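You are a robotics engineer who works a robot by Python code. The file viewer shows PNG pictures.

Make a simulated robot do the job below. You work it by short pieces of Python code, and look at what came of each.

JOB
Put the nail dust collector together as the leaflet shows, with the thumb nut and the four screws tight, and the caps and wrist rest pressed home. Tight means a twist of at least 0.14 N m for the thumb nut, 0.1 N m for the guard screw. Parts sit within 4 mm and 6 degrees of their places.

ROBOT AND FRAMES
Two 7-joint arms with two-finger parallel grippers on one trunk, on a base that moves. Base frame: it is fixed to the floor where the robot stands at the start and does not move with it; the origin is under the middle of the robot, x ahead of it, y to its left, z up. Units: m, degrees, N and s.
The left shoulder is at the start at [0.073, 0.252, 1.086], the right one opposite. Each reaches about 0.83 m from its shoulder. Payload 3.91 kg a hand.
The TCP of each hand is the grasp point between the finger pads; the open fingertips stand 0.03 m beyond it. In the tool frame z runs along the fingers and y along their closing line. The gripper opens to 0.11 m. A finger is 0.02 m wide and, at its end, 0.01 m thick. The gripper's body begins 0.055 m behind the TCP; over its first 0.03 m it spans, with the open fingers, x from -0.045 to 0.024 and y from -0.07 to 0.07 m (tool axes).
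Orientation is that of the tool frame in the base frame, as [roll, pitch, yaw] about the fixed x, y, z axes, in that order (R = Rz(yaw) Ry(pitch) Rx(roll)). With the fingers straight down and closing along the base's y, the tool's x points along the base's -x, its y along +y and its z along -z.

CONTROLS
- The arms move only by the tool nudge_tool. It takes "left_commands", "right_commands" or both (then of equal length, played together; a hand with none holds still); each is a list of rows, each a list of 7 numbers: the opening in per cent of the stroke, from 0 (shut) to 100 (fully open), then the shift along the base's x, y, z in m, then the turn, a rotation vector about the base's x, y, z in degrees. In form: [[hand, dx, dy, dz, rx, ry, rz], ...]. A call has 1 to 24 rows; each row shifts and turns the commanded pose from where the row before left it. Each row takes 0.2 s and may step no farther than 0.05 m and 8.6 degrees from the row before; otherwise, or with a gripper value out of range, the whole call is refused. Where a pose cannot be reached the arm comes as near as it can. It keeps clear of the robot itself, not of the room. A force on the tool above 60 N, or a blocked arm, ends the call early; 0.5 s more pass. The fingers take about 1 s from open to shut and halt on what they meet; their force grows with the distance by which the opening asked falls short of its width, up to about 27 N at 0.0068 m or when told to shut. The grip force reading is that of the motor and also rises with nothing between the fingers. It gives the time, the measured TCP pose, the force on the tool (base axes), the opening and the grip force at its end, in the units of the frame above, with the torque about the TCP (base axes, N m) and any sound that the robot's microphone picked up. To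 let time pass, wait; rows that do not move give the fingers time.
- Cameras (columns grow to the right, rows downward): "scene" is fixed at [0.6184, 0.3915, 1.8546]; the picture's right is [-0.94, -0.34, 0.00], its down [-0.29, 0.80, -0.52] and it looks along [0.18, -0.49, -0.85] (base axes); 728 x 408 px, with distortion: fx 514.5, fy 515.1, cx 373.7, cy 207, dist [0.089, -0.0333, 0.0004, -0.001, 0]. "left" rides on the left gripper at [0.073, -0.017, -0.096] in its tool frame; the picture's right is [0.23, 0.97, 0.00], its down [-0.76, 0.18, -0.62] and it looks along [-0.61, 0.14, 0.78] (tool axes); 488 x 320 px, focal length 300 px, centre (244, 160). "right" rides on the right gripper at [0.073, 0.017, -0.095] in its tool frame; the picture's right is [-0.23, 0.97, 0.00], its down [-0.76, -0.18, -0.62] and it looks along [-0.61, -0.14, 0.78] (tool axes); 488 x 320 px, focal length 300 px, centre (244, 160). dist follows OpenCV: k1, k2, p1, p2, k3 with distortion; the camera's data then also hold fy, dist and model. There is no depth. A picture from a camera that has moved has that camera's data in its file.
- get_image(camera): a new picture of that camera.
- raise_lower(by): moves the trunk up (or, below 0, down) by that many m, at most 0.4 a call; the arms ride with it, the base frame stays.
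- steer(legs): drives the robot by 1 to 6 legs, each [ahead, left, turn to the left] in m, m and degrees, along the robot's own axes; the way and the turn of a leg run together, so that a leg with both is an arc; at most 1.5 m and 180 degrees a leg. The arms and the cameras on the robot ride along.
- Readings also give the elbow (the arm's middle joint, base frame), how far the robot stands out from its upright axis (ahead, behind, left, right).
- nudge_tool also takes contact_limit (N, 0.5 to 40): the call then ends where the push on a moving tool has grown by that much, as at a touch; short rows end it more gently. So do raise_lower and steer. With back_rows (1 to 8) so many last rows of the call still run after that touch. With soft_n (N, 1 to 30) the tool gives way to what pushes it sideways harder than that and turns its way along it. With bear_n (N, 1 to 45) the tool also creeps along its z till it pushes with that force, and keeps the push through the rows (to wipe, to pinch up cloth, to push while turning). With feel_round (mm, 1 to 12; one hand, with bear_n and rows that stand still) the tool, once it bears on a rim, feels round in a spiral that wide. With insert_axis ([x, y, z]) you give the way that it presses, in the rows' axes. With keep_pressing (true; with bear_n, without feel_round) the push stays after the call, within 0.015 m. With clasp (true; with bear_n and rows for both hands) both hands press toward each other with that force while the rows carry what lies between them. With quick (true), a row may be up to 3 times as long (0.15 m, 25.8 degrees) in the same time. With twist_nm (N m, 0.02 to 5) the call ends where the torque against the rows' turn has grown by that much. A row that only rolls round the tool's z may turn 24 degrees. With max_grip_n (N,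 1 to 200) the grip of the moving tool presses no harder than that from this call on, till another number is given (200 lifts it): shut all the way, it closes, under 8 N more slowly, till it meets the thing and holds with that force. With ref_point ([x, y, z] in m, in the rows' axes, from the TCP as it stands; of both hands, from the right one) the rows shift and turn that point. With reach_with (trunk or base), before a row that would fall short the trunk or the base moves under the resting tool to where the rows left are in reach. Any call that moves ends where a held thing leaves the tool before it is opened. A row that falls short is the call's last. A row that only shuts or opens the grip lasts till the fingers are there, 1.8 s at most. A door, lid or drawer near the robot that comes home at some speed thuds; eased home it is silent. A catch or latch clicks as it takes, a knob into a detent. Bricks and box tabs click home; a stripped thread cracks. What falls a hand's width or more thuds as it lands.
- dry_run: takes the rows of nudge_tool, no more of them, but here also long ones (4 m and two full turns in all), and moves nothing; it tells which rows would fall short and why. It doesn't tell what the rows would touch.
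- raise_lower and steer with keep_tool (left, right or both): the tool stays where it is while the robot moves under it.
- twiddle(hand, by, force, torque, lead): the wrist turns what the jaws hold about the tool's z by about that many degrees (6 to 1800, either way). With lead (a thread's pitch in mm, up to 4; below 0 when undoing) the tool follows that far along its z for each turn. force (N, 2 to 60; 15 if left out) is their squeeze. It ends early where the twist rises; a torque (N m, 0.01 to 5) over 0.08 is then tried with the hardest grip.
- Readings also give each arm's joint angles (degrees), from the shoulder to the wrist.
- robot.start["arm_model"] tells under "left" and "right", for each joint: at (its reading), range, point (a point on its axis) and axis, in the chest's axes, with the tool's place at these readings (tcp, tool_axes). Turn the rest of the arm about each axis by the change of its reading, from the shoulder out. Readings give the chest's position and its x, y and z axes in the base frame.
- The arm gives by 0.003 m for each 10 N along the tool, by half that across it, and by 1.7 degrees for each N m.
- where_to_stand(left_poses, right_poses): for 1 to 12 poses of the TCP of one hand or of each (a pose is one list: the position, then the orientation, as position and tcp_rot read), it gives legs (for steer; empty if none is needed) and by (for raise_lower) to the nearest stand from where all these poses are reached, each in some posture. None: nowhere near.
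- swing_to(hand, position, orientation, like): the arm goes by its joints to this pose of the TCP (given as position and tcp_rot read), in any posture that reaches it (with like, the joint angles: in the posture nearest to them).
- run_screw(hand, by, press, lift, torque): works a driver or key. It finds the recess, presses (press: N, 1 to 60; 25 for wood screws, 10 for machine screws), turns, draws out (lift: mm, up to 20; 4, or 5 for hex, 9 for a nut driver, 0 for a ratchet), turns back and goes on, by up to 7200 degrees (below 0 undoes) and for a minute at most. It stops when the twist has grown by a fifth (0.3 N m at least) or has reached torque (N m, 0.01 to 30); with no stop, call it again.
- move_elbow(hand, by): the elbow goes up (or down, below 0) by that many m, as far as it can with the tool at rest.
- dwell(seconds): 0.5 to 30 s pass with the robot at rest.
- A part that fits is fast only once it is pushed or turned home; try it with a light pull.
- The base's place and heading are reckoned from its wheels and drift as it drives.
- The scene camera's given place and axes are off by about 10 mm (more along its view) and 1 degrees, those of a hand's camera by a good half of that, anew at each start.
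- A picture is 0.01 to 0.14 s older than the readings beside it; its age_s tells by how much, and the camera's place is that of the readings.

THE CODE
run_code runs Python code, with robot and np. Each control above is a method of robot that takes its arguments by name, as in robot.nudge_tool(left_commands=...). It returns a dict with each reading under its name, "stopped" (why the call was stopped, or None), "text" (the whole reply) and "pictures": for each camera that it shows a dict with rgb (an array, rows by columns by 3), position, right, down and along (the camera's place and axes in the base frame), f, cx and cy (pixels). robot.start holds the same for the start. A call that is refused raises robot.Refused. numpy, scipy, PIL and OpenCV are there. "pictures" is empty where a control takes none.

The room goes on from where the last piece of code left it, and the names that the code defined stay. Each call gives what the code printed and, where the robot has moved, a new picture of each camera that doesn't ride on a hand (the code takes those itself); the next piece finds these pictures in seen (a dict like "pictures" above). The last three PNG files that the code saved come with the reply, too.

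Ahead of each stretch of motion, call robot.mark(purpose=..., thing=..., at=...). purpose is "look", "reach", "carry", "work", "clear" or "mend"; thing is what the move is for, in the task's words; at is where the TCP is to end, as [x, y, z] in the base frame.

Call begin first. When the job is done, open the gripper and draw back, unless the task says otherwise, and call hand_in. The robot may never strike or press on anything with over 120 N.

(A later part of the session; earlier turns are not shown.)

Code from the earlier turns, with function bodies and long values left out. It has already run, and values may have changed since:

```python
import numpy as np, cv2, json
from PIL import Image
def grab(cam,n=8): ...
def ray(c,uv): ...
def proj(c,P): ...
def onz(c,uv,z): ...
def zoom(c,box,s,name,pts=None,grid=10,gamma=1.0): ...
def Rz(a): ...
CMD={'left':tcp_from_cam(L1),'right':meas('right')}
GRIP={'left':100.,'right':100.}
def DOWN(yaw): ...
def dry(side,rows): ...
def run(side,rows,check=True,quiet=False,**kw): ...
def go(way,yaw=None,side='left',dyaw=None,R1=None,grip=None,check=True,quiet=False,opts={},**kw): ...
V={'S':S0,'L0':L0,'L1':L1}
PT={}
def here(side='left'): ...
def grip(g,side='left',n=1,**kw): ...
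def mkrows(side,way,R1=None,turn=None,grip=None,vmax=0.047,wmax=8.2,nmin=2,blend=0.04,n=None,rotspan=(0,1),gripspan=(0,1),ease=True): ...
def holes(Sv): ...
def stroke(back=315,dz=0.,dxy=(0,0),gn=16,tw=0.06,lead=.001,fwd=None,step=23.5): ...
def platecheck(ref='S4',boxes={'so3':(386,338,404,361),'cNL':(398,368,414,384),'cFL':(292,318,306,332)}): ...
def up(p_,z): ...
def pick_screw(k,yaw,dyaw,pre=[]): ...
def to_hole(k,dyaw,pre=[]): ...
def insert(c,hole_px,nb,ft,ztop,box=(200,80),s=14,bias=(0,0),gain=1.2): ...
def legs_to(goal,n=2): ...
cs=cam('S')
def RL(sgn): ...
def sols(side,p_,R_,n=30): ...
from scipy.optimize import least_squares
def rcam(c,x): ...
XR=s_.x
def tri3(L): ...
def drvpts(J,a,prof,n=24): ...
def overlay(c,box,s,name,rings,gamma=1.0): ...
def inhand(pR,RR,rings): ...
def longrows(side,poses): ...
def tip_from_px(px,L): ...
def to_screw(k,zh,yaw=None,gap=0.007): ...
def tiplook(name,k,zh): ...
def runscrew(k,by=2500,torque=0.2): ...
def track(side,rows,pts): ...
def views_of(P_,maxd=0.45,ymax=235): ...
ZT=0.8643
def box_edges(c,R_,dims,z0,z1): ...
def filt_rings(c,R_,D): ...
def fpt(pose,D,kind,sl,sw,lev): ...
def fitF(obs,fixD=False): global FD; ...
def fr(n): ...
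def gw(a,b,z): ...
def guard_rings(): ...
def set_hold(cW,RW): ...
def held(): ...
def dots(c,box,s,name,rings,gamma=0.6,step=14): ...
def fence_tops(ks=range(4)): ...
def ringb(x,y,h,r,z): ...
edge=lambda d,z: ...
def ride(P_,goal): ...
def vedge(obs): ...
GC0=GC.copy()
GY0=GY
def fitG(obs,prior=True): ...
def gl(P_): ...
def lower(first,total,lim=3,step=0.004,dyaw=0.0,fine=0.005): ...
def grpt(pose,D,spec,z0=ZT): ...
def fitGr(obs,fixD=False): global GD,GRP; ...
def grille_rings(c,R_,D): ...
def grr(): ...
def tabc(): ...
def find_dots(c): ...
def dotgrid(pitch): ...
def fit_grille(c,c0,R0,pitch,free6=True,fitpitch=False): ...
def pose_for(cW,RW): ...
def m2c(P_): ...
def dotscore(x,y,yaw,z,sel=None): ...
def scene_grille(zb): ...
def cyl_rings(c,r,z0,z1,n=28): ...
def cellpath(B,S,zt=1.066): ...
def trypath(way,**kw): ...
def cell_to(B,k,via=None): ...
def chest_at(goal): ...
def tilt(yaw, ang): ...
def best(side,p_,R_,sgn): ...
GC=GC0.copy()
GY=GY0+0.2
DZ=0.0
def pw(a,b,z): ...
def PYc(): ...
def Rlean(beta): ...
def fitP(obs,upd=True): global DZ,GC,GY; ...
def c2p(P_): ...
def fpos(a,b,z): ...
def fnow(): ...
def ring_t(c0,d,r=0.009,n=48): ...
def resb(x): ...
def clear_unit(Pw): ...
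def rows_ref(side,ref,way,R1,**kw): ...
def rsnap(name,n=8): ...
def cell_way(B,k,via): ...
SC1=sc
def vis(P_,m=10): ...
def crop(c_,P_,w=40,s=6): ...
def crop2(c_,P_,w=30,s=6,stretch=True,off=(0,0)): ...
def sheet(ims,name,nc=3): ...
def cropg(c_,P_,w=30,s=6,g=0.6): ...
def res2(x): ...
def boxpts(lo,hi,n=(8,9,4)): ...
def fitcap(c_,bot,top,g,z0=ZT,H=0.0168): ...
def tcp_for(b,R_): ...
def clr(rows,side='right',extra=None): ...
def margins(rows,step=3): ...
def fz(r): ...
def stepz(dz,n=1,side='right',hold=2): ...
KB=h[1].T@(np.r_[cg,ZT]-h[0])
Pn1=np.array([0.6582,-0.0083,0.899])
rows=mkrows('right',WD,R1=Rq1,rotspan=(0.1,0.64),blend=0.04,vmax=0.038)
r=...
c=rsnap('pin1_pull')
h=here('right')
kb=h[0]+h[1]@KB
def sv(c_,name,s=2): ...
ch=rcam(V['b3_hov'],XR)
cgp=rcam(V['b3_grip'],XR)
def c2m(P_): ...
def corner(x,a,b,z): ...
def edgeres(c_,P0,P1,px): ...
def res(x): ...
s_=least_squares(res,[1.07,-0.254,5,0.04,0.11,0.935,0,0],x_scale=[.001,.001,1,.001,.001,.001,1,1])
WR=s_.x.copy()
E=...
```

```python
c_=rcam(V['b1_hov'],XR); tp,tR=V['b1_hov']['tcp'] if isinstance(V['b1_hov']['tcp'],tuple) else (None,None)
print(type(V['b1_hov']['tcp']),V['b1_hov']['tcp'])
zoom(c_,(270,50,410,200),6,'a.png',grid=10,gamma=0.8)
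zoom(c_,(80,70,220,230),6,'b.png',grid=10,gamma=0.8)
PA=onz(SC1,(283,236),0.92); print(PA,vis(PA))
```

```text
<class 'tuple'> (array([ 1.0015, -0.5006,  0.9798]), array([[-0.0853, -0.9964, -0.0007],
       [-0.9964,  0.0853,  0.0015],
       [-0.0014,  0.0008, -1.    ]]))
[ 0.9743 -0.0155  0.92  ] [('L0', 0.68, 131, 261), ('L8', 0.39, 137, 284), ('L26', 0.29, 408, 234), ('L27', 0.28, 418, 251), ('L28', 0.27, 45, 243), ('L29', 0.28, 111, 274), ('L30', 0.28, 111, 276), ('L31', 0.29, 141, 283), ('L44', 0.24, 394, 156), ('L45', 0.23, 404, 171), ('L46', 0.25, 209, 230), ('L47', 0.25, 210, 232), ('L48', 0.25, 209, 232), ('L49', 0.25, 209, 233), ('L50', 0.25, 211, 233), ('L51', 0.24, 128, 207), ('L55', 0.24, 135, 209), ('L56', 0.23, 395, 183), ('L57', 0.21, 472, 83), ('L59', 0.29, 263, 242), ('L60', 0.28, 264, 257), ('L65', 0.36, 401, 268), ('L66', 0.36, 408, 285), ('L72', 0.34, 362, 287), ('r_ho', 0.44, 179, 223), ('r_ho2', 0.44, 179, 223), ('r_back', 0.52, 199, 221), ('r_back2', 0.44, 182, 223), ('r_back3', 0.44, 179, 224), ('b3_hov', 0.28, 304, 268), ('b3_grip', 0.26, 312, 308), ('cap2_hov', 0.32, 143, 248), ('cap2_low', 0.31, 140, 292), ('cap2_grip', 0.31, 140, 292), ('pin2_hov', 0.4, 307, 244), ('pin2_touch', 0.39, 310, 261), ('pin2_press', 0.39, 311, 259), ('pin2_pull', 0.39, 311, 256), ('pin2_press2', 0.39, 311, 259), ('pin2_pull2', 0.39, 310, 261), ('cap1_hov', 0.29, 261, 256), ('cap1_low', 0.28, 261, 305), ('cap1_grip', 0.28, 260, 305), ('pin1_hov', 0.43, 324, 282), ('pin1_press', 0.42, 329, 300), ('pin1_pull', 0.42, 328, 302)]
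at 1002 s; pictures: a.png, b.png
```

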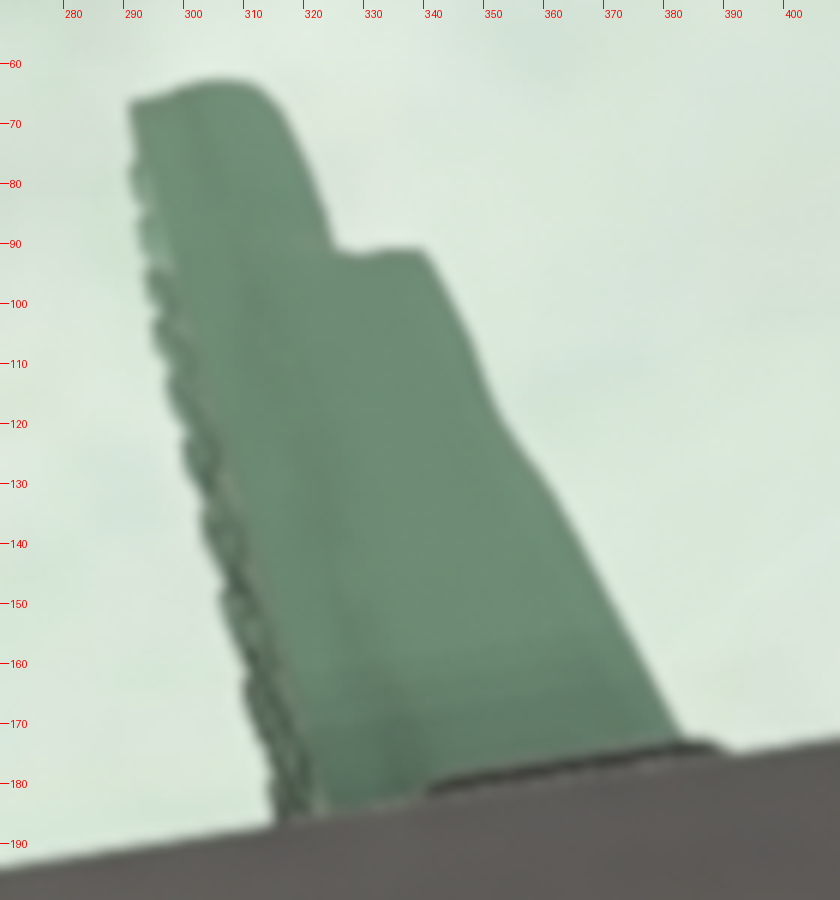

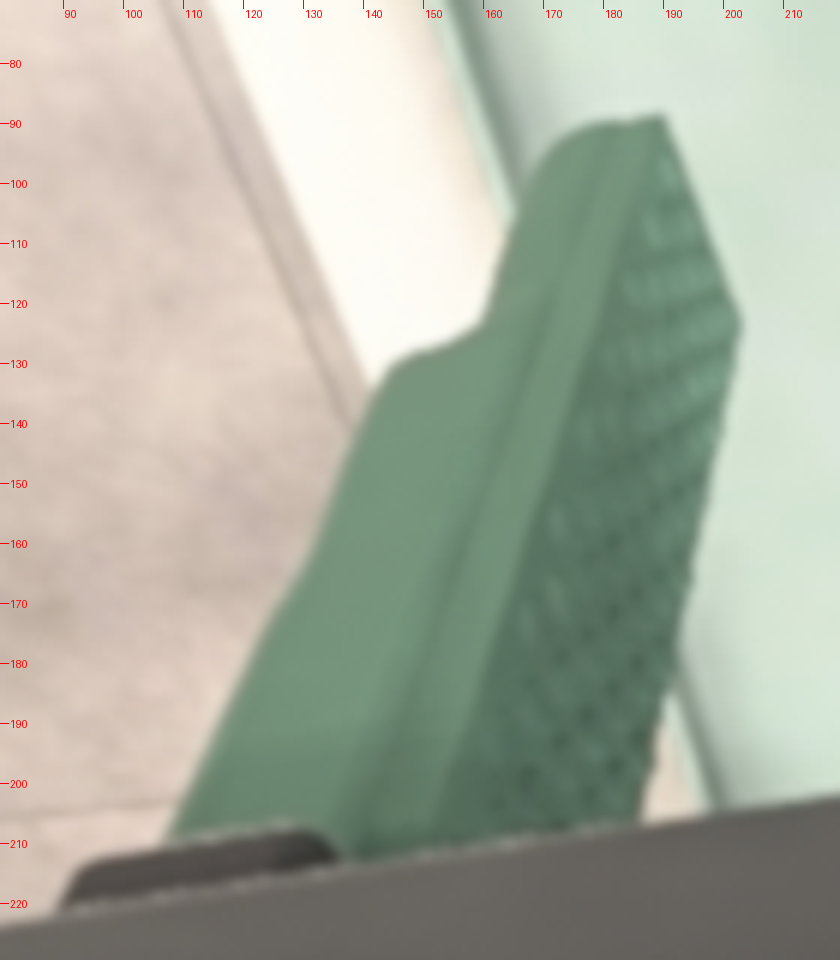

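```python
def ontool(c_,px,x0=0.010):
    tp,tR=c_['tcp']; o=tR.T@(c_['position']-tp); d=tR.T@ray(c_,px); return o+d*(x0-o[0])/d[0]
for px in ((290.5,66.5),(312,64),(319,73),(325.5,90.5),(340.5,91),(348,106),(353,119),(361,130),(383,172),(321,184)): print(px,(ontool(c_,px)*1000).round(1))
for px in ((190.5,88.5),(170,95),(160,122.5),(145,129.5),(137,143),(131,162),(123,176),(107,208),(150,210)): print(px,(ontool(c_,px)*1000).round(1))
sheet([cropg(V[k],PA,70,4,1.0) for k in ('L44','L45','L56','L51','L55','L46')],'a.png',3)
```

```text
(290.5, 66.5) [10.  22.4 28.9]
(312, 64) [10.  30.9 26.8]
(319, 73) [10.  32.1 17.3]
(325.5, 90.5) [10.  31.7  2.9]
(340.5, 91) [10.  36.2  0.5]
(348, 106) [10.  36.1 -9.7]
(353, 119) [ 10.   35.7 -17.1]
(361, 130) [ 10.   36.3 -23.1]
(383, 172) [ 10.   36.3 -40.5]
(321, 184) [ 10.   22.  -41.3]
(190.5, 88.5) [ 10.  -21.8  28.6]
(170, 95) [ 10.  -30.9  26.5]
(160, 122.5) [ 10.  -30.1   3.8]
(145, 129.5) [ 10.  -35.4   0.8]
(137, 143) [ 10.  -36.1  -7.5]
(131, 162) [ 10.  -34.9 -18.3]
(123, 176) [ 10.  -35.4 -24.9]
(107, 208) [ 10.  -35.7 -37.9]
(150, 210) [ 10.  -22.  -41.2]
at 1002 s; pictures: a.png
```

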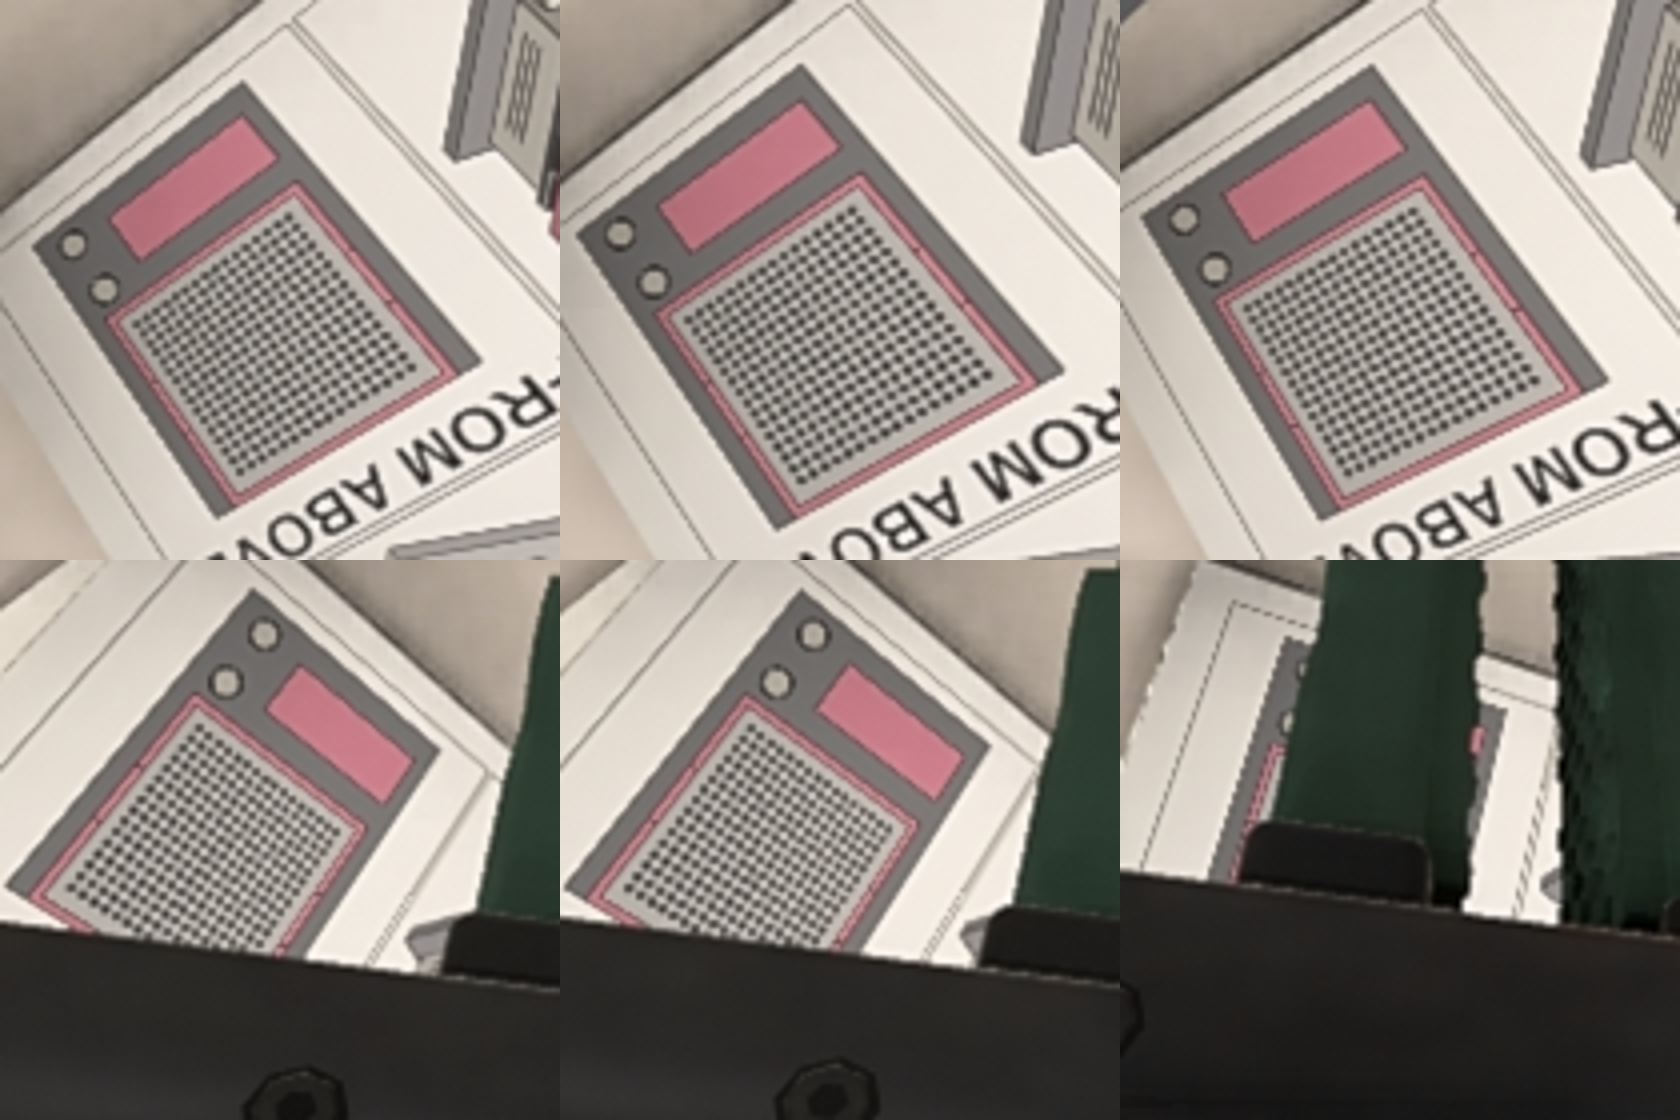

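```python
import cv2
src=np.array([(107,319),(298,180),(457,374),(236,506),(73,245),(105,290)],np.float32)
dst=np.array([(-0.079,-0.078),(-0.079,0.078),(0.079,0.078),(0.079,-0.078),(-0.1375,-0.0656),(-0.0957,-0.066)],np.float32)
Hh,_=cv2.findHomography(src,dst,0)
f=lambda P_: cv2.perspectiveTransform(np.array([P_],np.float32),Hh)[0]
print(f(src).round(4)); q=f([(107,216),(243,113),(279,159),(140,262)]); print(q.round(4),q.mean(0)); print('plate',f([(33,246),(243,81),(482,360),(219,518)]).round(4))
print('PYc',PYc())
WC_=np.r_[WR[:2],0]
for yaw in (270+WR[2],90+WR[2]):
    for z in (0.972,1.01,1.06,1.12):
        print(round(yaw),z,best('right',WC_+[0,0,z],DOWN(yaw),-1)[:1])
S2c=pw(-0.1177,0.0218,0)
for z in (0.98,1.06,1.13): print(z,best('right',up(S2c,z),DOWN(270+PYc()),-1)[:1])
```

```text
[[-0.078  -0.0769]
 [-0.0789  0.0778]
 [ 0.0789  0.0783]
 [ 0.0788 -0.0785]
 [-0.1379 -0.0661]
 [-0.0962 -0.0661]]
[[-0.1397 -0.0345]
 [-0.139   0.0776]
 [-0.0981  0.0769]
 [-0.0976 -0.0349]] [-0.1186  0.0213]
plate [[-0.1563 -0.0905]
 [-0.1571  0.0901]
 [ 0.0794  0.0939]
 [ 0.0799 -0.0925]]
PYc -5.282428521096509
275 0.972 [([138, 34, -123, 33, 117, -90, -79], [0.76, -0.32, 1.15], 24)]
275 1.01 [([140, 31, -126, 27, 120, -94, -82], [0.76, -0.3, 1.16], 21)]
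275 1.06 []
275 1.12 []
95 0.972 [([136, 7, 118, 33, -123, -88, 71], [0.76, -0.21, 1.16], 27)]
95 1.01 [([139, 10, 120, 26, -127, -92, 75], [0.76, -0.23, 1.17], 23)]
95 1.06 []
95 1.12 []
0.98 [([142, 18, -98, 107, 109, -84, 23], [0.75, -0.22, 1.19], 28)]
1.06 [([137, 17, -80, 101, 109, -101, 24], [0.76, -0.22, 1.18], 14)]
1.13 [([159, 16, -95, 93, 127, -94, 14], [0.71, -0.23, 1.28], 11)]
at 1002 s; pictures: none, as the robot has not moved
```

```python
RW=DOWN(270+WR[2]); TW=WC_+[0,0,0.9685]
p=CMD['right'][0].copy()
FD=boxpts((-0.010,-0.031,-0.055),(0.010,0.031,0.03),(3,5,18))
g0=GRIP['right']; GRIP['right']=30
WE=[p+[-0.002,0,0.04],p+[0.006,-0.002,0.125],(0.76,-0.06,1.058),(0.92,-0.20,1.045),up(TW,1.022)+[-0.02,0.002,0],up(TW,1.010)]
rows=mkrows('right',WE,R1=RW,grip=56,rotspan=(0.2,0.85),gripspan=(0.35,0.8),blend=0.04,vmax=0.04); print(len(rows),dry('right',rows),clr(rows)); margins(rows,3)
print('low z of tips',track('right',rows,[(0,0,0.03)])[:,2].round(3))
GRIP['right']=g0
```

```text
Traceback (most recent call last):
  File "code264", line 6, in <module>
    rows=mkrows('right',WE,R1=RW,grip=56,rotspan=(0.2,0.85),gripspan=(0.35,0.8),blend=0.04,vmax=0.04); print(len(rows),dry('right',rows),clr(rows)); margins(rows,3)
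  File "code39", line 8, in mkrows
    la,lc=np.linalg.norm(b-a),np.linalg.norm(c-b)
                                             ~^~
ValueError: operands could not be broadcast together with shapes (6,) (3,)
at 1002 s; pictures: none, as the robot has not moved
```

```python
GRIP['right']=30
WE=[p+[-0.002,0,0.04],p+[0.006,-0.002,0.125],(0.76,-0.06,1.058),(0.92,-0.20,1.045),np.array(up(TW,1.022))+[-0.02,0.002,0],up(TW,1.010)]
rows=mkrows('right',WE,R1=RW,grip=56,rotspan=(0.2,0.85),gripspan=(0.35,0.8),blend=0.04,vmax=0.04); print(len(rows),dry('right',rows),clr(rows)); margins(rows,3)
print('low z of tips',track('right',rows,[(0,0,0.03)])[:,2].round(3))
GRIP['right']=0.0
```

```text
24 every row is in reach [0.034, 0.044, 0.045, 0.043, 0.043, 0.044, 0.041, 0.042, 0.043, 0.048, 0.054, 0.066, 0.082, 0.1, 0.119, 0.14, 0.162, 0.176, 0.192, 0.207, 0.22, 0.226, 0.229, 0.229]
0 [ 0.653 -0.007  0.929] 172 [([153, 20, -113, 132, 95, -73, 135], [0.73, -0.25, 1.24], 12)]
3 [ 0.655 -0.008  1.005] 172 [([128, 25, -76, 129, 96, -110, 133], [0.77, -0.26, 1.13], 5)]
6 [ 0.71  -0.035  1.053] 186 [([153, 36, -96, 123, 107, -92, 101], [0.73, -0.34, 1.24], 17)]
9 [ 0.784 -0.081  1.056] 209 [([132, 46, -74, 116, 97, -107, 63], [0.75, -0.38, 1.14], 8)]
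12 [ 0.851 -0.139  1.051] 232 [([135, 54, -80, 106, 98, -103, 22], [0.73, -0.42, 1.14], 12)]
15 [ 0.918 -0.195  1.044] 255 [([141, 56, -92, 90, 100, -101, -19], [0.72, -0.43, 1.15], 14)]
18 [ 0.997 -0.233  1.031] 275 [([143, 48, -104, 64, 102, -99, -58], [0.74, -0.39, 1.17], 16)]
21 [ 1.06  -0.255  1.015] 275 [([142, 34, -124, 34, 117, -93, -78], [0.76, -0.32, 1.17], 22)]
23 [ 1.067 -0.256  1.01 ] 275 [([141, 30, -131, 26, 125, -93, -83], [0.76, -0.3, 1.17], 16)]
low z of tips [0.9   0.917 0.947 0.976 1.004 1.02  1.024 1.026 1.027 1.026 1.025 1.023 1.021 1.019 1.017 1.014 1.011 1.006 1.001 0.996 0.99  0.985 0.981 0.98 ]
at 1002 s; pictures: scene
```

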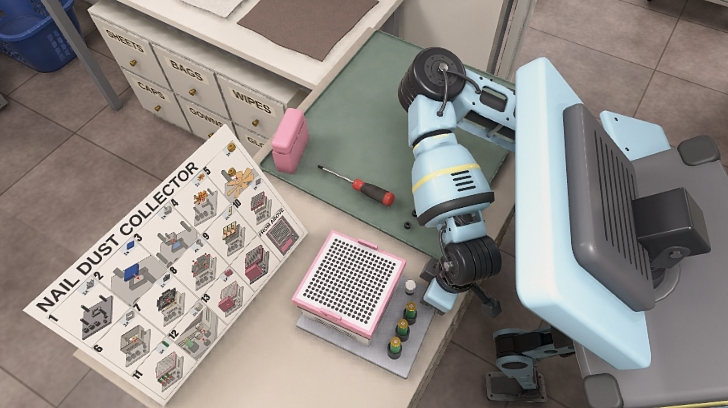

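```python
robot.mark(purpose='clear',thing='second cap',at=[float(x) for x in WE[0]])
grip(30,side='right',n=2)
hh=here('right'); CMD['right']=(hh[0]+[0.0008,0.0003,0.0008],hh[1])
robot.mark(purpose='reach',thing='wrist rest',at=[float(x) for x in TW])
r=go(WE,side='right',R1=RW,grip=56,rotspan=(0.2,0.85),gripspan=(0.35,0.8),blend=0.04,vmax=0.04)
c=rsnap('wr_hov')
E=box_edges(WC_,Rz(WR[2]),(WR[3],WR[4]),ZT,WR[5])+box_edges(WC_,Rz(WR[2]),(WR[3]-0.002,WR[4]-0.002),0.957,0.963)[:2]
dots(c,(130,0,360,220),4,'a.png',E,gamma=1.0)
SC3=dict(cs); SC3['rgb']=grab('scene',8)['rgb']
zoom(SC3,(375,270,455,370),9,'b.png',grid=10,gamma=0.7)
```

```text
t 1003.5 stopped: None
  right position=[0.6531, -0.0075, 0.9227] tcp_rot=[-179.9, 14.9, 172.4] wrist_force=[0.4, 0.0, -1.1] torque=[-0.02, -0.02, -0.02] width=0.0328 grasp_force=0.0 joint angles=[142.8, 23.0, -106.0, 132.6, 90.2, -82.2, 136.9] elbow=[0.7571, -0.2543, 1.1986]
  >> right joints allow a turn about the tool's z of: [30.0, -300.0]
  cam-tcp [ 0.6533 -0.0075  0.9233] yaw 172.4 minus cmd mm [ 0.1 -0.6  0.6] deg [ 0.09 -0.04  0.03]
t 1008.8 stopped: None
  right position=[1.0672, -0.2564, 1.0112] tcp_rot=[-180.0, 0.2, -84.8] wrist_force=[-0.4, 0.1, -0.4] torque=[-0.02, 0.04, -0.01] width=0.0616 grasp_force=0.0 joint angles=[132.8, 34.0, -94.6, 28.2, 93.0, -99.8, -79.2] elbow=[0.7686, -0.3117, 1.1419]
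  >> right joints allow a turn about the tool's z of: [250.0, -90.0]
  cam-tcp [ 1.0671 -0.2566  1.011 ] yaw 275.2 minus cmd mm [-0.2 -0.8  1. ] deg [ 0.18 -0.01 -0.21]
at 1009 s; pictures: scene, a.png, b.png
```

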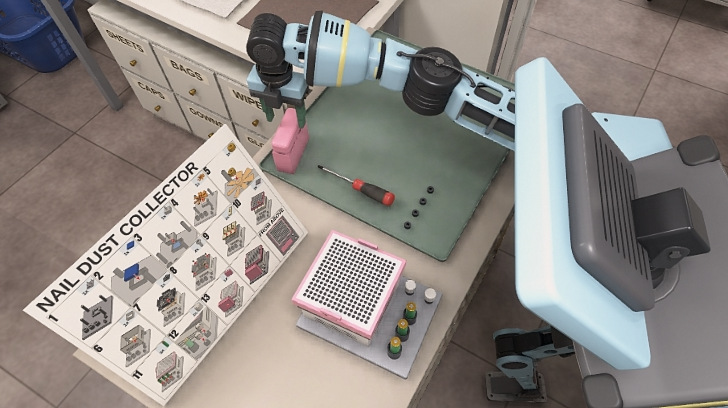

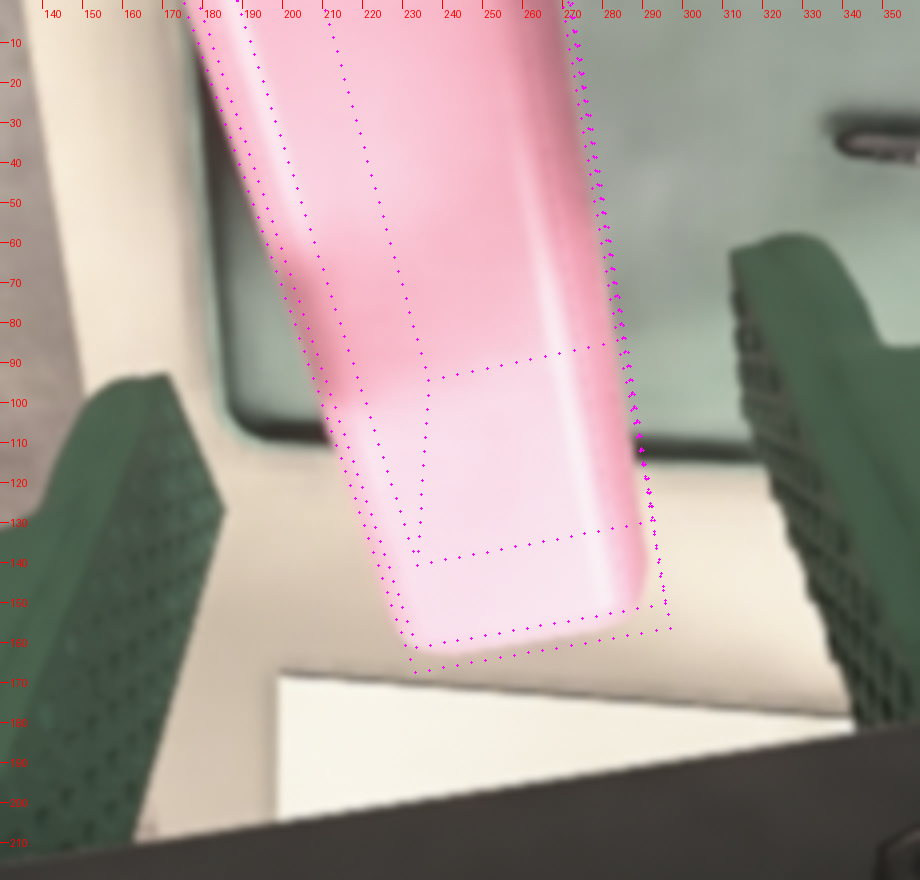

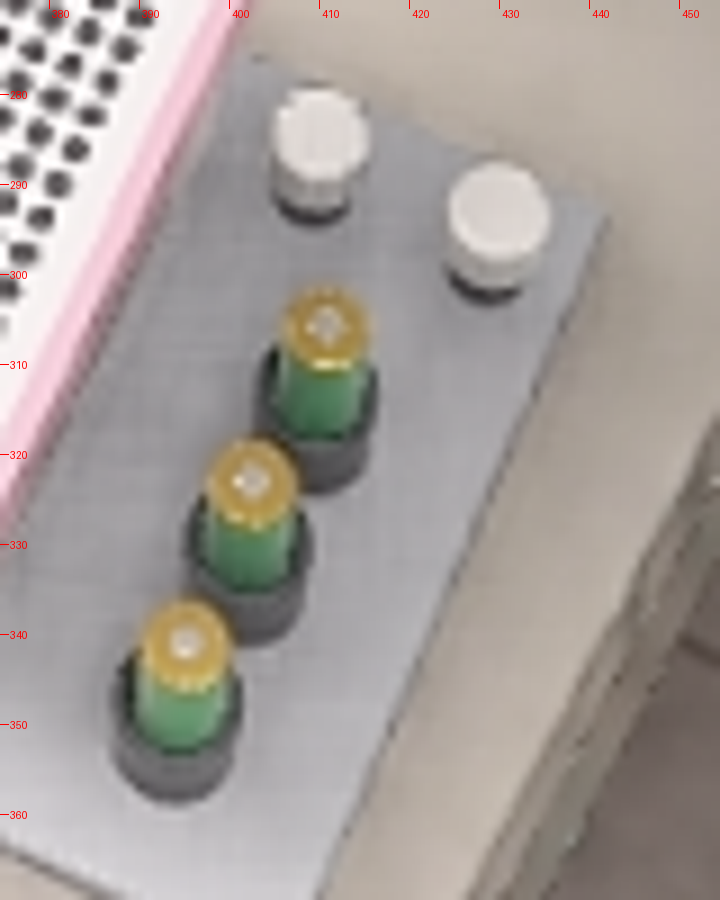

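```python
TW=WC_+[0.0006,0.0003,0.9680]
r=go([TW],side='right',grip=48,vmax=0.016,gripspan=(0.2,1))
h=here('right'); print(Rz(WR[2]).T@(h[0]-WC_))
c=rsnap('wr_low',4)
dots(c,(130,0,360,220),4,'a.png',E,gamma=1.0)
```

```text
t 1010.1 stopped: None
  right position=[1.0685, -0.2564, 0.9673] tcp_rot=[-179.9, 0.1, -84.8] wrist_force=[-0.2, -0.3, -0.1] torque=[0.01, 0.01, 0.02] width=0.0533 grasp_force=0.0 joint angles=[128.5, 36.6, -93.3, 33.4, 92.4, -95.9, -76.6] elbow=[0.7728, -0.3257, 1.1224]
  >> right joints allow a turn about the tool's z of: [250.0, -90.0]
  cam-tcp [ 1.0684 -0.2565  0.9677] yaw 275.2 minus cmd mm [ 0.5 -1.  -0.3] deg [ 0.07 -0.08 -0.17]
[ 0.001  -0.0008  0.9677]
at 1010 s; pictures: scene, a.png
```

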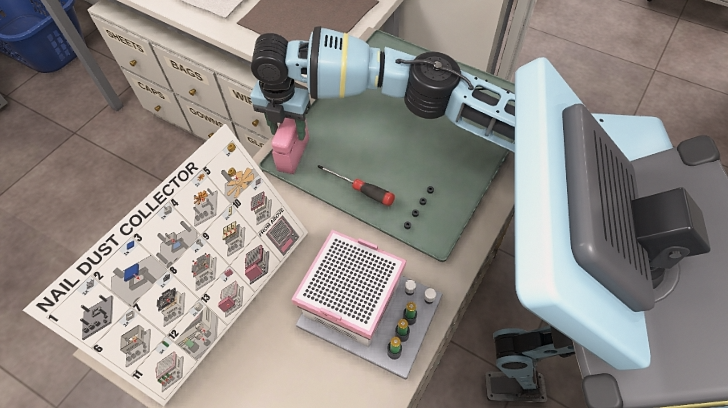

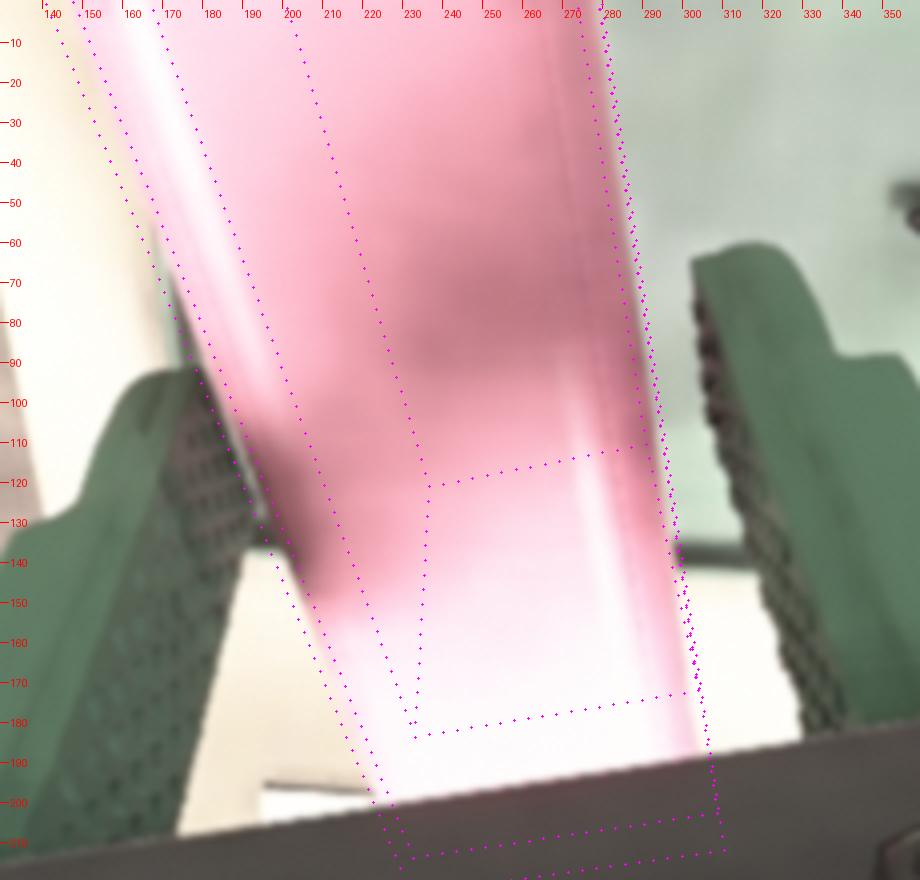

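```python
r=grip(0,side='right',n=2,max_grip_n=200)
h=here('right'); c=rsnap('wr_grip',6)
WBt=h[1].T@(WC_+[0.0008,0,ZT]-h[0]); print('rest bottom centre in tool',WBt); WBt[1]=0
WAx=h[1].T@np.array([0,0,1.0]); print(WAx)
RS=DOWN(270+PYc()); SC_=(m2c(PT['so1'])+m2c(PT['so2'])+m2c(PT['so3']))/3; print('socket centre',SC_,[m2c(PT[k]).round(4) for k in ('so1','so2','so3')])
d=m2c(PT['so3'])-m2c(PT['so1']); print('socket line yaw',np.degrees(np.arctan2(d[1],d[0]))-90,PYc())
HW=np.r_[SC_[:2],0.949]-RS@WBt; print(HW)
RD=np.array([WBt+[a,b,-z] for a in np.linspace(-0.0555,0.0555,12) for b in (-0.021,0,0.021) for z in np.linspace(0,0.098,11)])
p=CMD['right'][0].copy()
FD=np.r_[boxpts((-0.010,-0.030,0.002),(0.010,0.030,0.03),(3,5,6)),boxpts((-0.010,-0.0345,-0.055),(0.010,0.0345,0.002),(3,5,12))]
WF=[p+[-0.002,0,0.035],(1.0,-0.24,1.06),(0.87,-0.17,1.13),(0.72,0.02,1.135),HW+[-0.016,-0.005,0.07],HW+[-0.008,0,0.02],HW]
rows=mkrows('right',WF,R1=RS,rotspan=(0.2,0.8),blend=0.045,vmax=0.034); print(len(rows),dry('right',rows),clr(rows,extra=RD)); margins(rows,3)
dots(c,(130,0,360,220),4,'a.png',E,gamma=1.0)
```

```text
t 1011.0 stopped: None
  right position=[1.0686, -0.2564, 0.9672] tcp_rot=[-179.9, 0.1, -84.8] wrist_force=[-0.3, -0.5, 0.0] torque=[0.0, -0.01, 0.02] width=0.0407 grasp_force=27.1 joint angles=[128.5, 36.7, -93.3, 33.5, 92.4, -95.9, -76.6] elbow=[0.7728, -0.3257, 1.1224]
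  >> right joints allow a turn about the tool's z of: [250.0, -90.0]
  cam-tcp [ 1.0684 -0.2566  0.9676] yaw 275.2 minus cmd mm [ 0.5 -1.1 -0.4] deg [ 0.08 -0.09 -0.17]
rest bottom centre in tool [-0.0007  0.0004  0.1033]
[-0.0013 -0.0017 -1.    ]
socket centre [0.6859 0.0763 0.9008] [array([0.6825, 0.0406, 0.9007]), array([0.6858, 0.0764, 0.9009]), array([0.6893, 0.1119, 0.9008])]
socket line yaw -5.505668018650766 -5.282428521096509
[0.6858 0.0757 1.0523]
23 every row is in reach [0.219, 0.221, 0.212, 0.191, 0.167, 0.143, 0.119, 0.1, 0.087, 0.073, 0.057, 0.048, 0.048, 0.049, 0.049, 0.05, 0.048, 0.044, 0.037, 0.026, 0.021, 0.018, 0.018]
0 [ 1.068 -0.256  0.975] 275 [([132, 5, 102, 32, -107, -93, -111], [0.76, -0.2, 1.14], 22)]
3 [ 1.019 -0.244  1.043] 275 [([133, -7, 83, 54, -95, -104, -122], [0.74, -0.14, 1.16], 11)]
6 [ 0.939 -0.207  1.093] 274 [([146, 50, -94, 77, 102, -108, -44], [0.73, -0.41, 1.18], 7)]
9 [ 0.861 -0.156  1.128] 271 [([148, 49, -88, 91, 109, -112, -24], [0.72, -0.4, 1.2], 3)]
12 [ 0.797 -0.077  1.132] 268 [([145, 40, -81, 97, 113, -111, -4], [0.74, -0.35, 1.2], 4)]
15 [0.734 0.002 1.134] 265 [([141, 27, -73, 98, 113, -112, 15], [0.75, -0.28, 1.2], 3)]
18 [0.673 0.071 1.106] 265 [([143, 17, -79, 99, 115, -103, 24], [0.74, -0.22, 1.21], 12)]
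21 [0.685 0.076 1.054] 265 [([126, 14, -68, 102, 100, -112, 28], [0.77, -0.2, 1.12], 3)]
22 [0.686 0.076 1.052] 265 [([133, 17, -76, 102, 106, -104, 26], [0.76, -0.21, 1.16], 11)]
at 1011 s; pictures: scene, a.png
```

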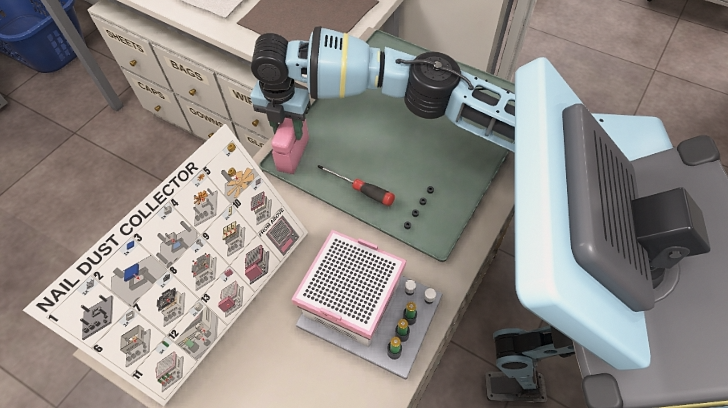

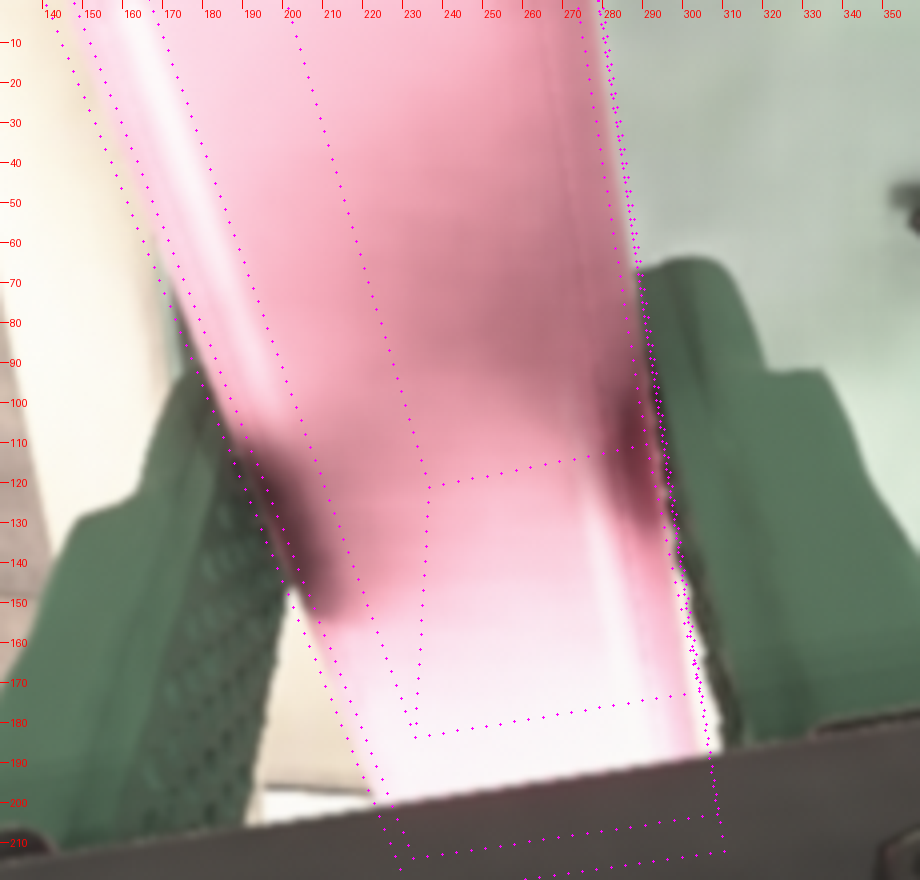

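```python
WF=[p+[-0.002,0,0.032],(0.98,-0.235,1.045),(0.76,-0.175,1.06),(0.652,-0.115,1.062),(0.660,0.04,1.064),HW+[-0.008,-0.003,0.008],HW]
rows=mkrows('right',WF,R1=RS,rotspan=(0.15,0.6),blend=0.045,vmax=0.034); print(len(rows),dry('right',rows),clr(rows,extra=RD)); margins(rows,2)
print(track('right',rows,[WBt])[:,2].round(3))
```

```text
24 every row is in reach [0.218, 0.22, 0.207, 0.184, 0.161, 0.14, 0.123, 0.112, 0.103, 0.097, 0.091, 0.083, 0.073, 0.06, 0.046, 0.035, 0.036, 0.037, 0.038, 0.038, 0.032, 0.024, 0.019, 0.018]
0 [ 1.067 -0.256  0.975] 275 [([135, 6, 113, 32, -118, -90, -109], [0.76, -0.21, 1.15], 25)]
2 [ 1.038 -0.249  1.014] 275 [([151, 36, -139, 48, 127, -86, -73], [0.74, -0.34, 1.21], 8)]
4 [ 0.98  -0.235  1.04 ] 275 [([143, 51, -101, 70, 101, -101, -54], [0.73, -0.41, 1.17], 14)]
6 [ 0.918 -0.218  1.049] 272 [([156, 55, -114, 88, 109, -96, -41], [0.71, -0.44, 1.2], 14)]
8 [ 0.855 -0.201  1.054] 270 [([143, 61, -92, 102, 105, -105, -24], [0.71, -0.46, 1.16], 10)]
10 [ 0.792 -0.183  1.058] 268 [([149, 62, -94, 115, 111, -103, -11], [0.7, -0.47, 1.17], 12)]
12 [ 0.731 -0.159  1.06 ] 265 [([134, 58, -71, 125, 113, -110, 8], [0.72, -0.45, 1.14], 5)]
14 [ 0.675 -0.125  1.062] 265 [([129, 50, -63, 131, 117, -111, 25], [0.74, -0.4, 1.13], 4)]
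16 [ 0.655 -0.066  1.063] 265 [([160, 41, -98, 127, 124, -87, 20], [0.71, -0.37, 1.25], 10)]
18 [ 0.658 -0.     1.063] 265 [([145, 29, -84, 118, 117, -95, 28], [0.75, -0.29, 1.21], 20)]
20 [0.67  0.058 1.062] 265 [([143, 20, -85, 106, 114, -96, 26], [0.75, -0.24, 1.21], 19)]
22 [0.685 0.075 1.054] 265 [([148, 18, -93, 102, 116, -90, 20], [0.74, -0.23, 1.23], 22)]
23 [0.686 0.076 1.052] 265 [([144, 18, -89, 102, 113, -93, 22], [0.75, -0.23, 1.21], 22)]
[0.871 0.89  0.911 0.926 0.937 0.943 0.946 0.948 0.95  0.952 0.954 0.956 0.957 0.958 0.958 0.959 0.959 0.96  0.96  0.96  0.959 0.955 0.95  0.949]
at 1011 s; pictures: scene
```

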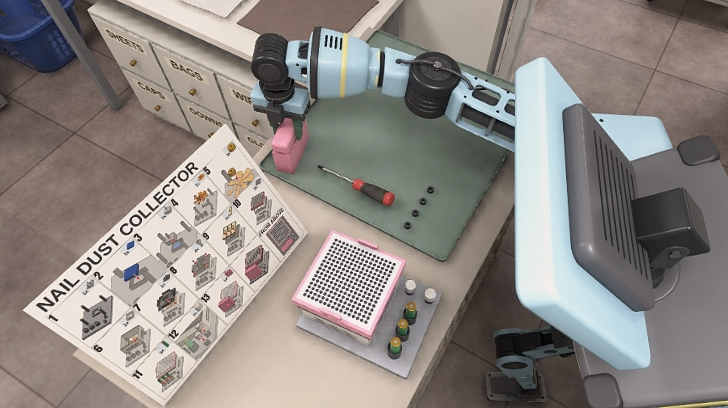

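```python
WF=[p+[-0.002,0,0.032],(0.98,-0.235,1.035),(0.76,-0.175,1.04),(0.652,-0.118,1.046),(0.655,-0.04,1.063),(0.662,0.045,1.064),HW+[-0.008,-0.003,0.008],HW]
rows=mkrows('right',WF,R1=RS,rotspan=(0.15,0.6),blend=0.045,vmax=0.0345); print(len(rows),clr(rows,extra=RD))
robot.mark(purpose='carry',thing='wrist rest over the three cells',at=[float(x) for x in HW])
r=run('right',rows)
h=here('right'); wb=h[0]+h[1]@WBt; print('bottom centre',wb,'vs sockets mm',Rz(PYc()).T@(wb-SC_)*1000)
def restE(h): 
    R_=h[1]@np.array([[0,-1,0],[-1,0,0],[0,0,-1.0]]); return box_edges(h[0]+h[1]@WBt,R_,(0.0418,0.111),0,0.069)
c=rsnap('wr_over',6)
SC4=dict(cs); SC4['rgb']=grab('scene',10)['rgb']
rings=[np.array([c2m(q) for q in e]) for e in restE(h)]
for k in ('so3',): rings+=cyl_rings(PT[k],0.0132,0.872,0.901)
dots(SC4,(360,290,450,380),10,'a.png',rings,gamma=0.8)
sv(c,'b.png')
```

```text
23 [0.219, 0.219, 0.203, 0.178, 0.154, 0.133, 0.117, 0.107, 0.099, 0.093, 0.087, 0.077, 0.065, 0.051, 0.039, 0.036, 0.037, 0.038, 0.038, 0.033, 0.024, 0.019, 0.018]
t 1016.1 stopped: None
  right position=[0.6869, 0.0761, 1.0537] tcp_rot=[-179.7, 0.2, -95.5] wrist_force=[-0.5, 0.5, -1.1] torque=[0.02, -0.02, 0.04] width=0.0407 grasp_force=26.6 joint angles=[145.8, 18.1, -91.4, 102.3, 114.3, -91.2, 21.4] elbow=[0.7445, -0.2291, 1.2253]
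  >> right joints allow a turn about the tool's z of: [160.0, -200.0]
  cam-tcp [0.6861 0.0759 1.0532] yaw 264.6 minus cmd mm [0.3 0.2 0.9] deg [ 0.16 -0.34 -0.12]
bottom centre [0.6868 0.0768 0.9499] vs sockets mm [ 0.832   0.5731 49.0601]
at 1016 s; pictures: scene, a.png, b.png
```

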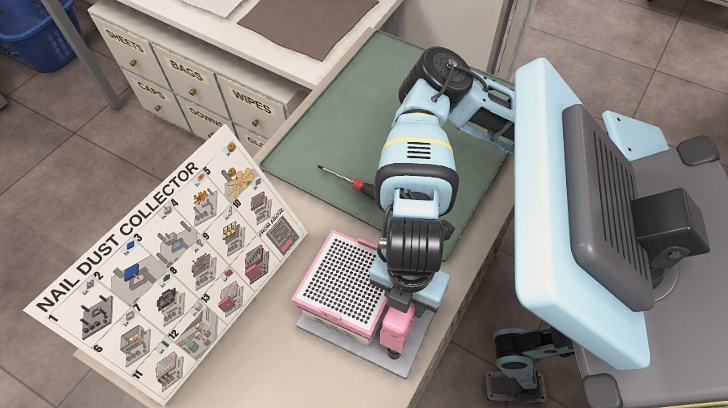

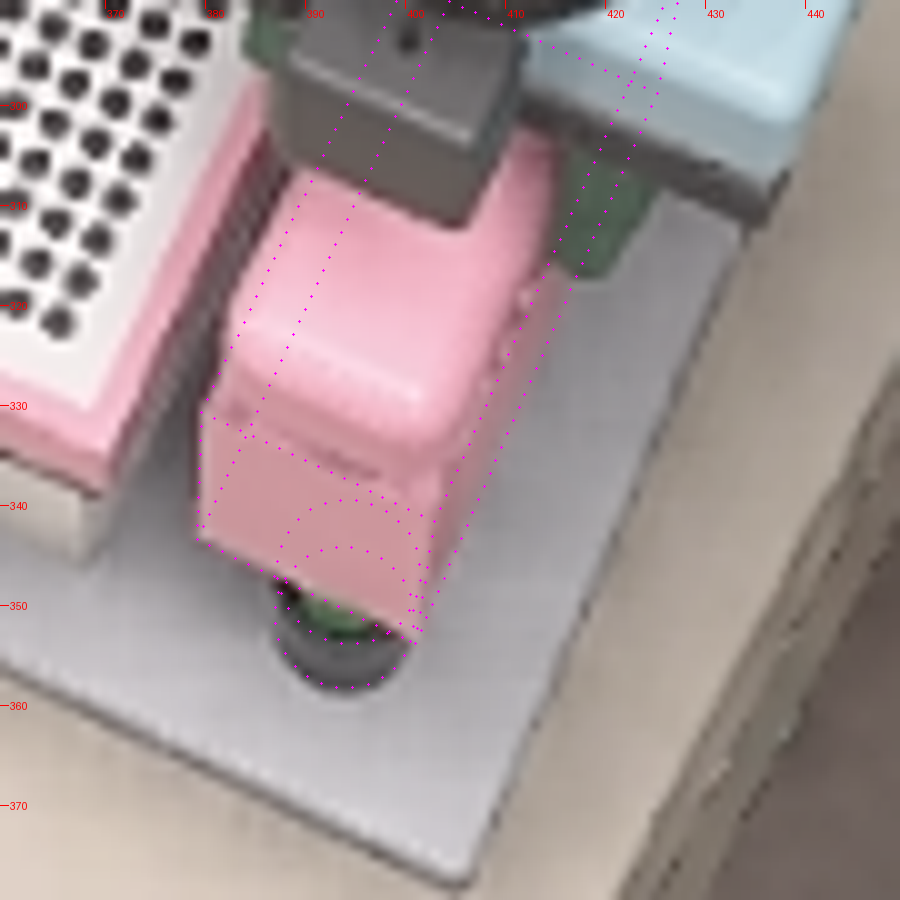

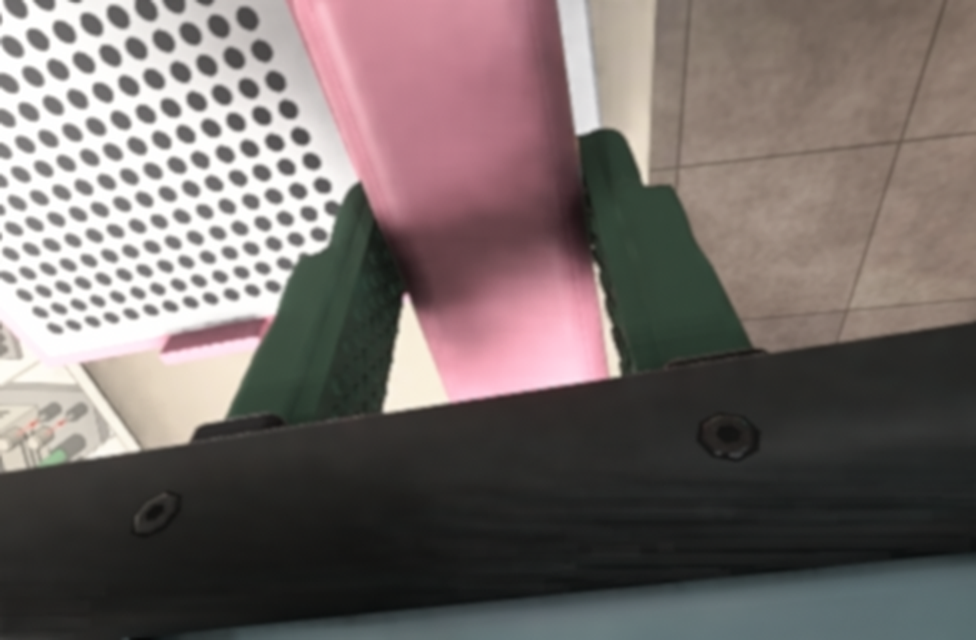

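```python
p=CMD['right'][0].copy(); tg=p+[-0.0009,-0.0002,0]
robot.mark(purpose='carry',thing='wrist rest down over the cells',at=[float(tg[0]),float(tg[1]),0.9755])
r=go([up(tg,1.046),up(tg,0.9735)],side='right',vmax=0.005,blend=0.003,ease=False,opts=dict(contact_limit=5))
h=here('right'); wb=h[0]+h[1]@WBt; print('bottom centre',wb,'vs sockets mm',Rz(PYc()).T@(wb-SC_)*1000, r.get('heard'))
c=rsnap('wr_touch',4)
SC4=dict(cs); SC4['rgb']=grab('scene',10)['rgb']
rings=[np.array([c2m(q) for q in e]) for e in restE(h)]
dots(SC4,(360,290,450,380),10,'a.png',rings[:1],gamma=0.8)
sv(c,'b.png')
```

```text
t 1019.0 stopped: stopped in row 12 (right hand): the force on the tool changed by as much as was asked; the commanded pose now lies on the row's line, as far along as the tool got
  right position=[0.6856, 0.0747, 1.0047] tcp_rot=[-179.7, 0.6, -95.4] wrist_force=[1.6, -0.2, -0.7] torque=[0.07, -0.06, -0.02] width=0.0407 grasp_force=27.1 joint angles=[141.7, 18.8, -94.5, 106.5, 109.2, -86.4, 23.6] elbow=[0.7512, -0.2285, 1.2021]
  >> right joints allow a turn about the tool's z of: [160.0, -200.0] | stopped in row 12 (right hand): the force on the tool changed by as much as was asked; the commanded pose now lies on the row's line, as far along as the tool got
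  cam-tcp [0.6855 0.0744 1.0052] yaw 264.6 minus cmd mm [ 0.6 -1.  31.7] deg [ 0.58 -0.4  -0.11]
bottom centre [0.6863 0.0761 0.9019] vs sockets mm [ 0.4347 -0.1536  1.0663] None
at 1019 s; pictures: scene, a.png, b.png
```

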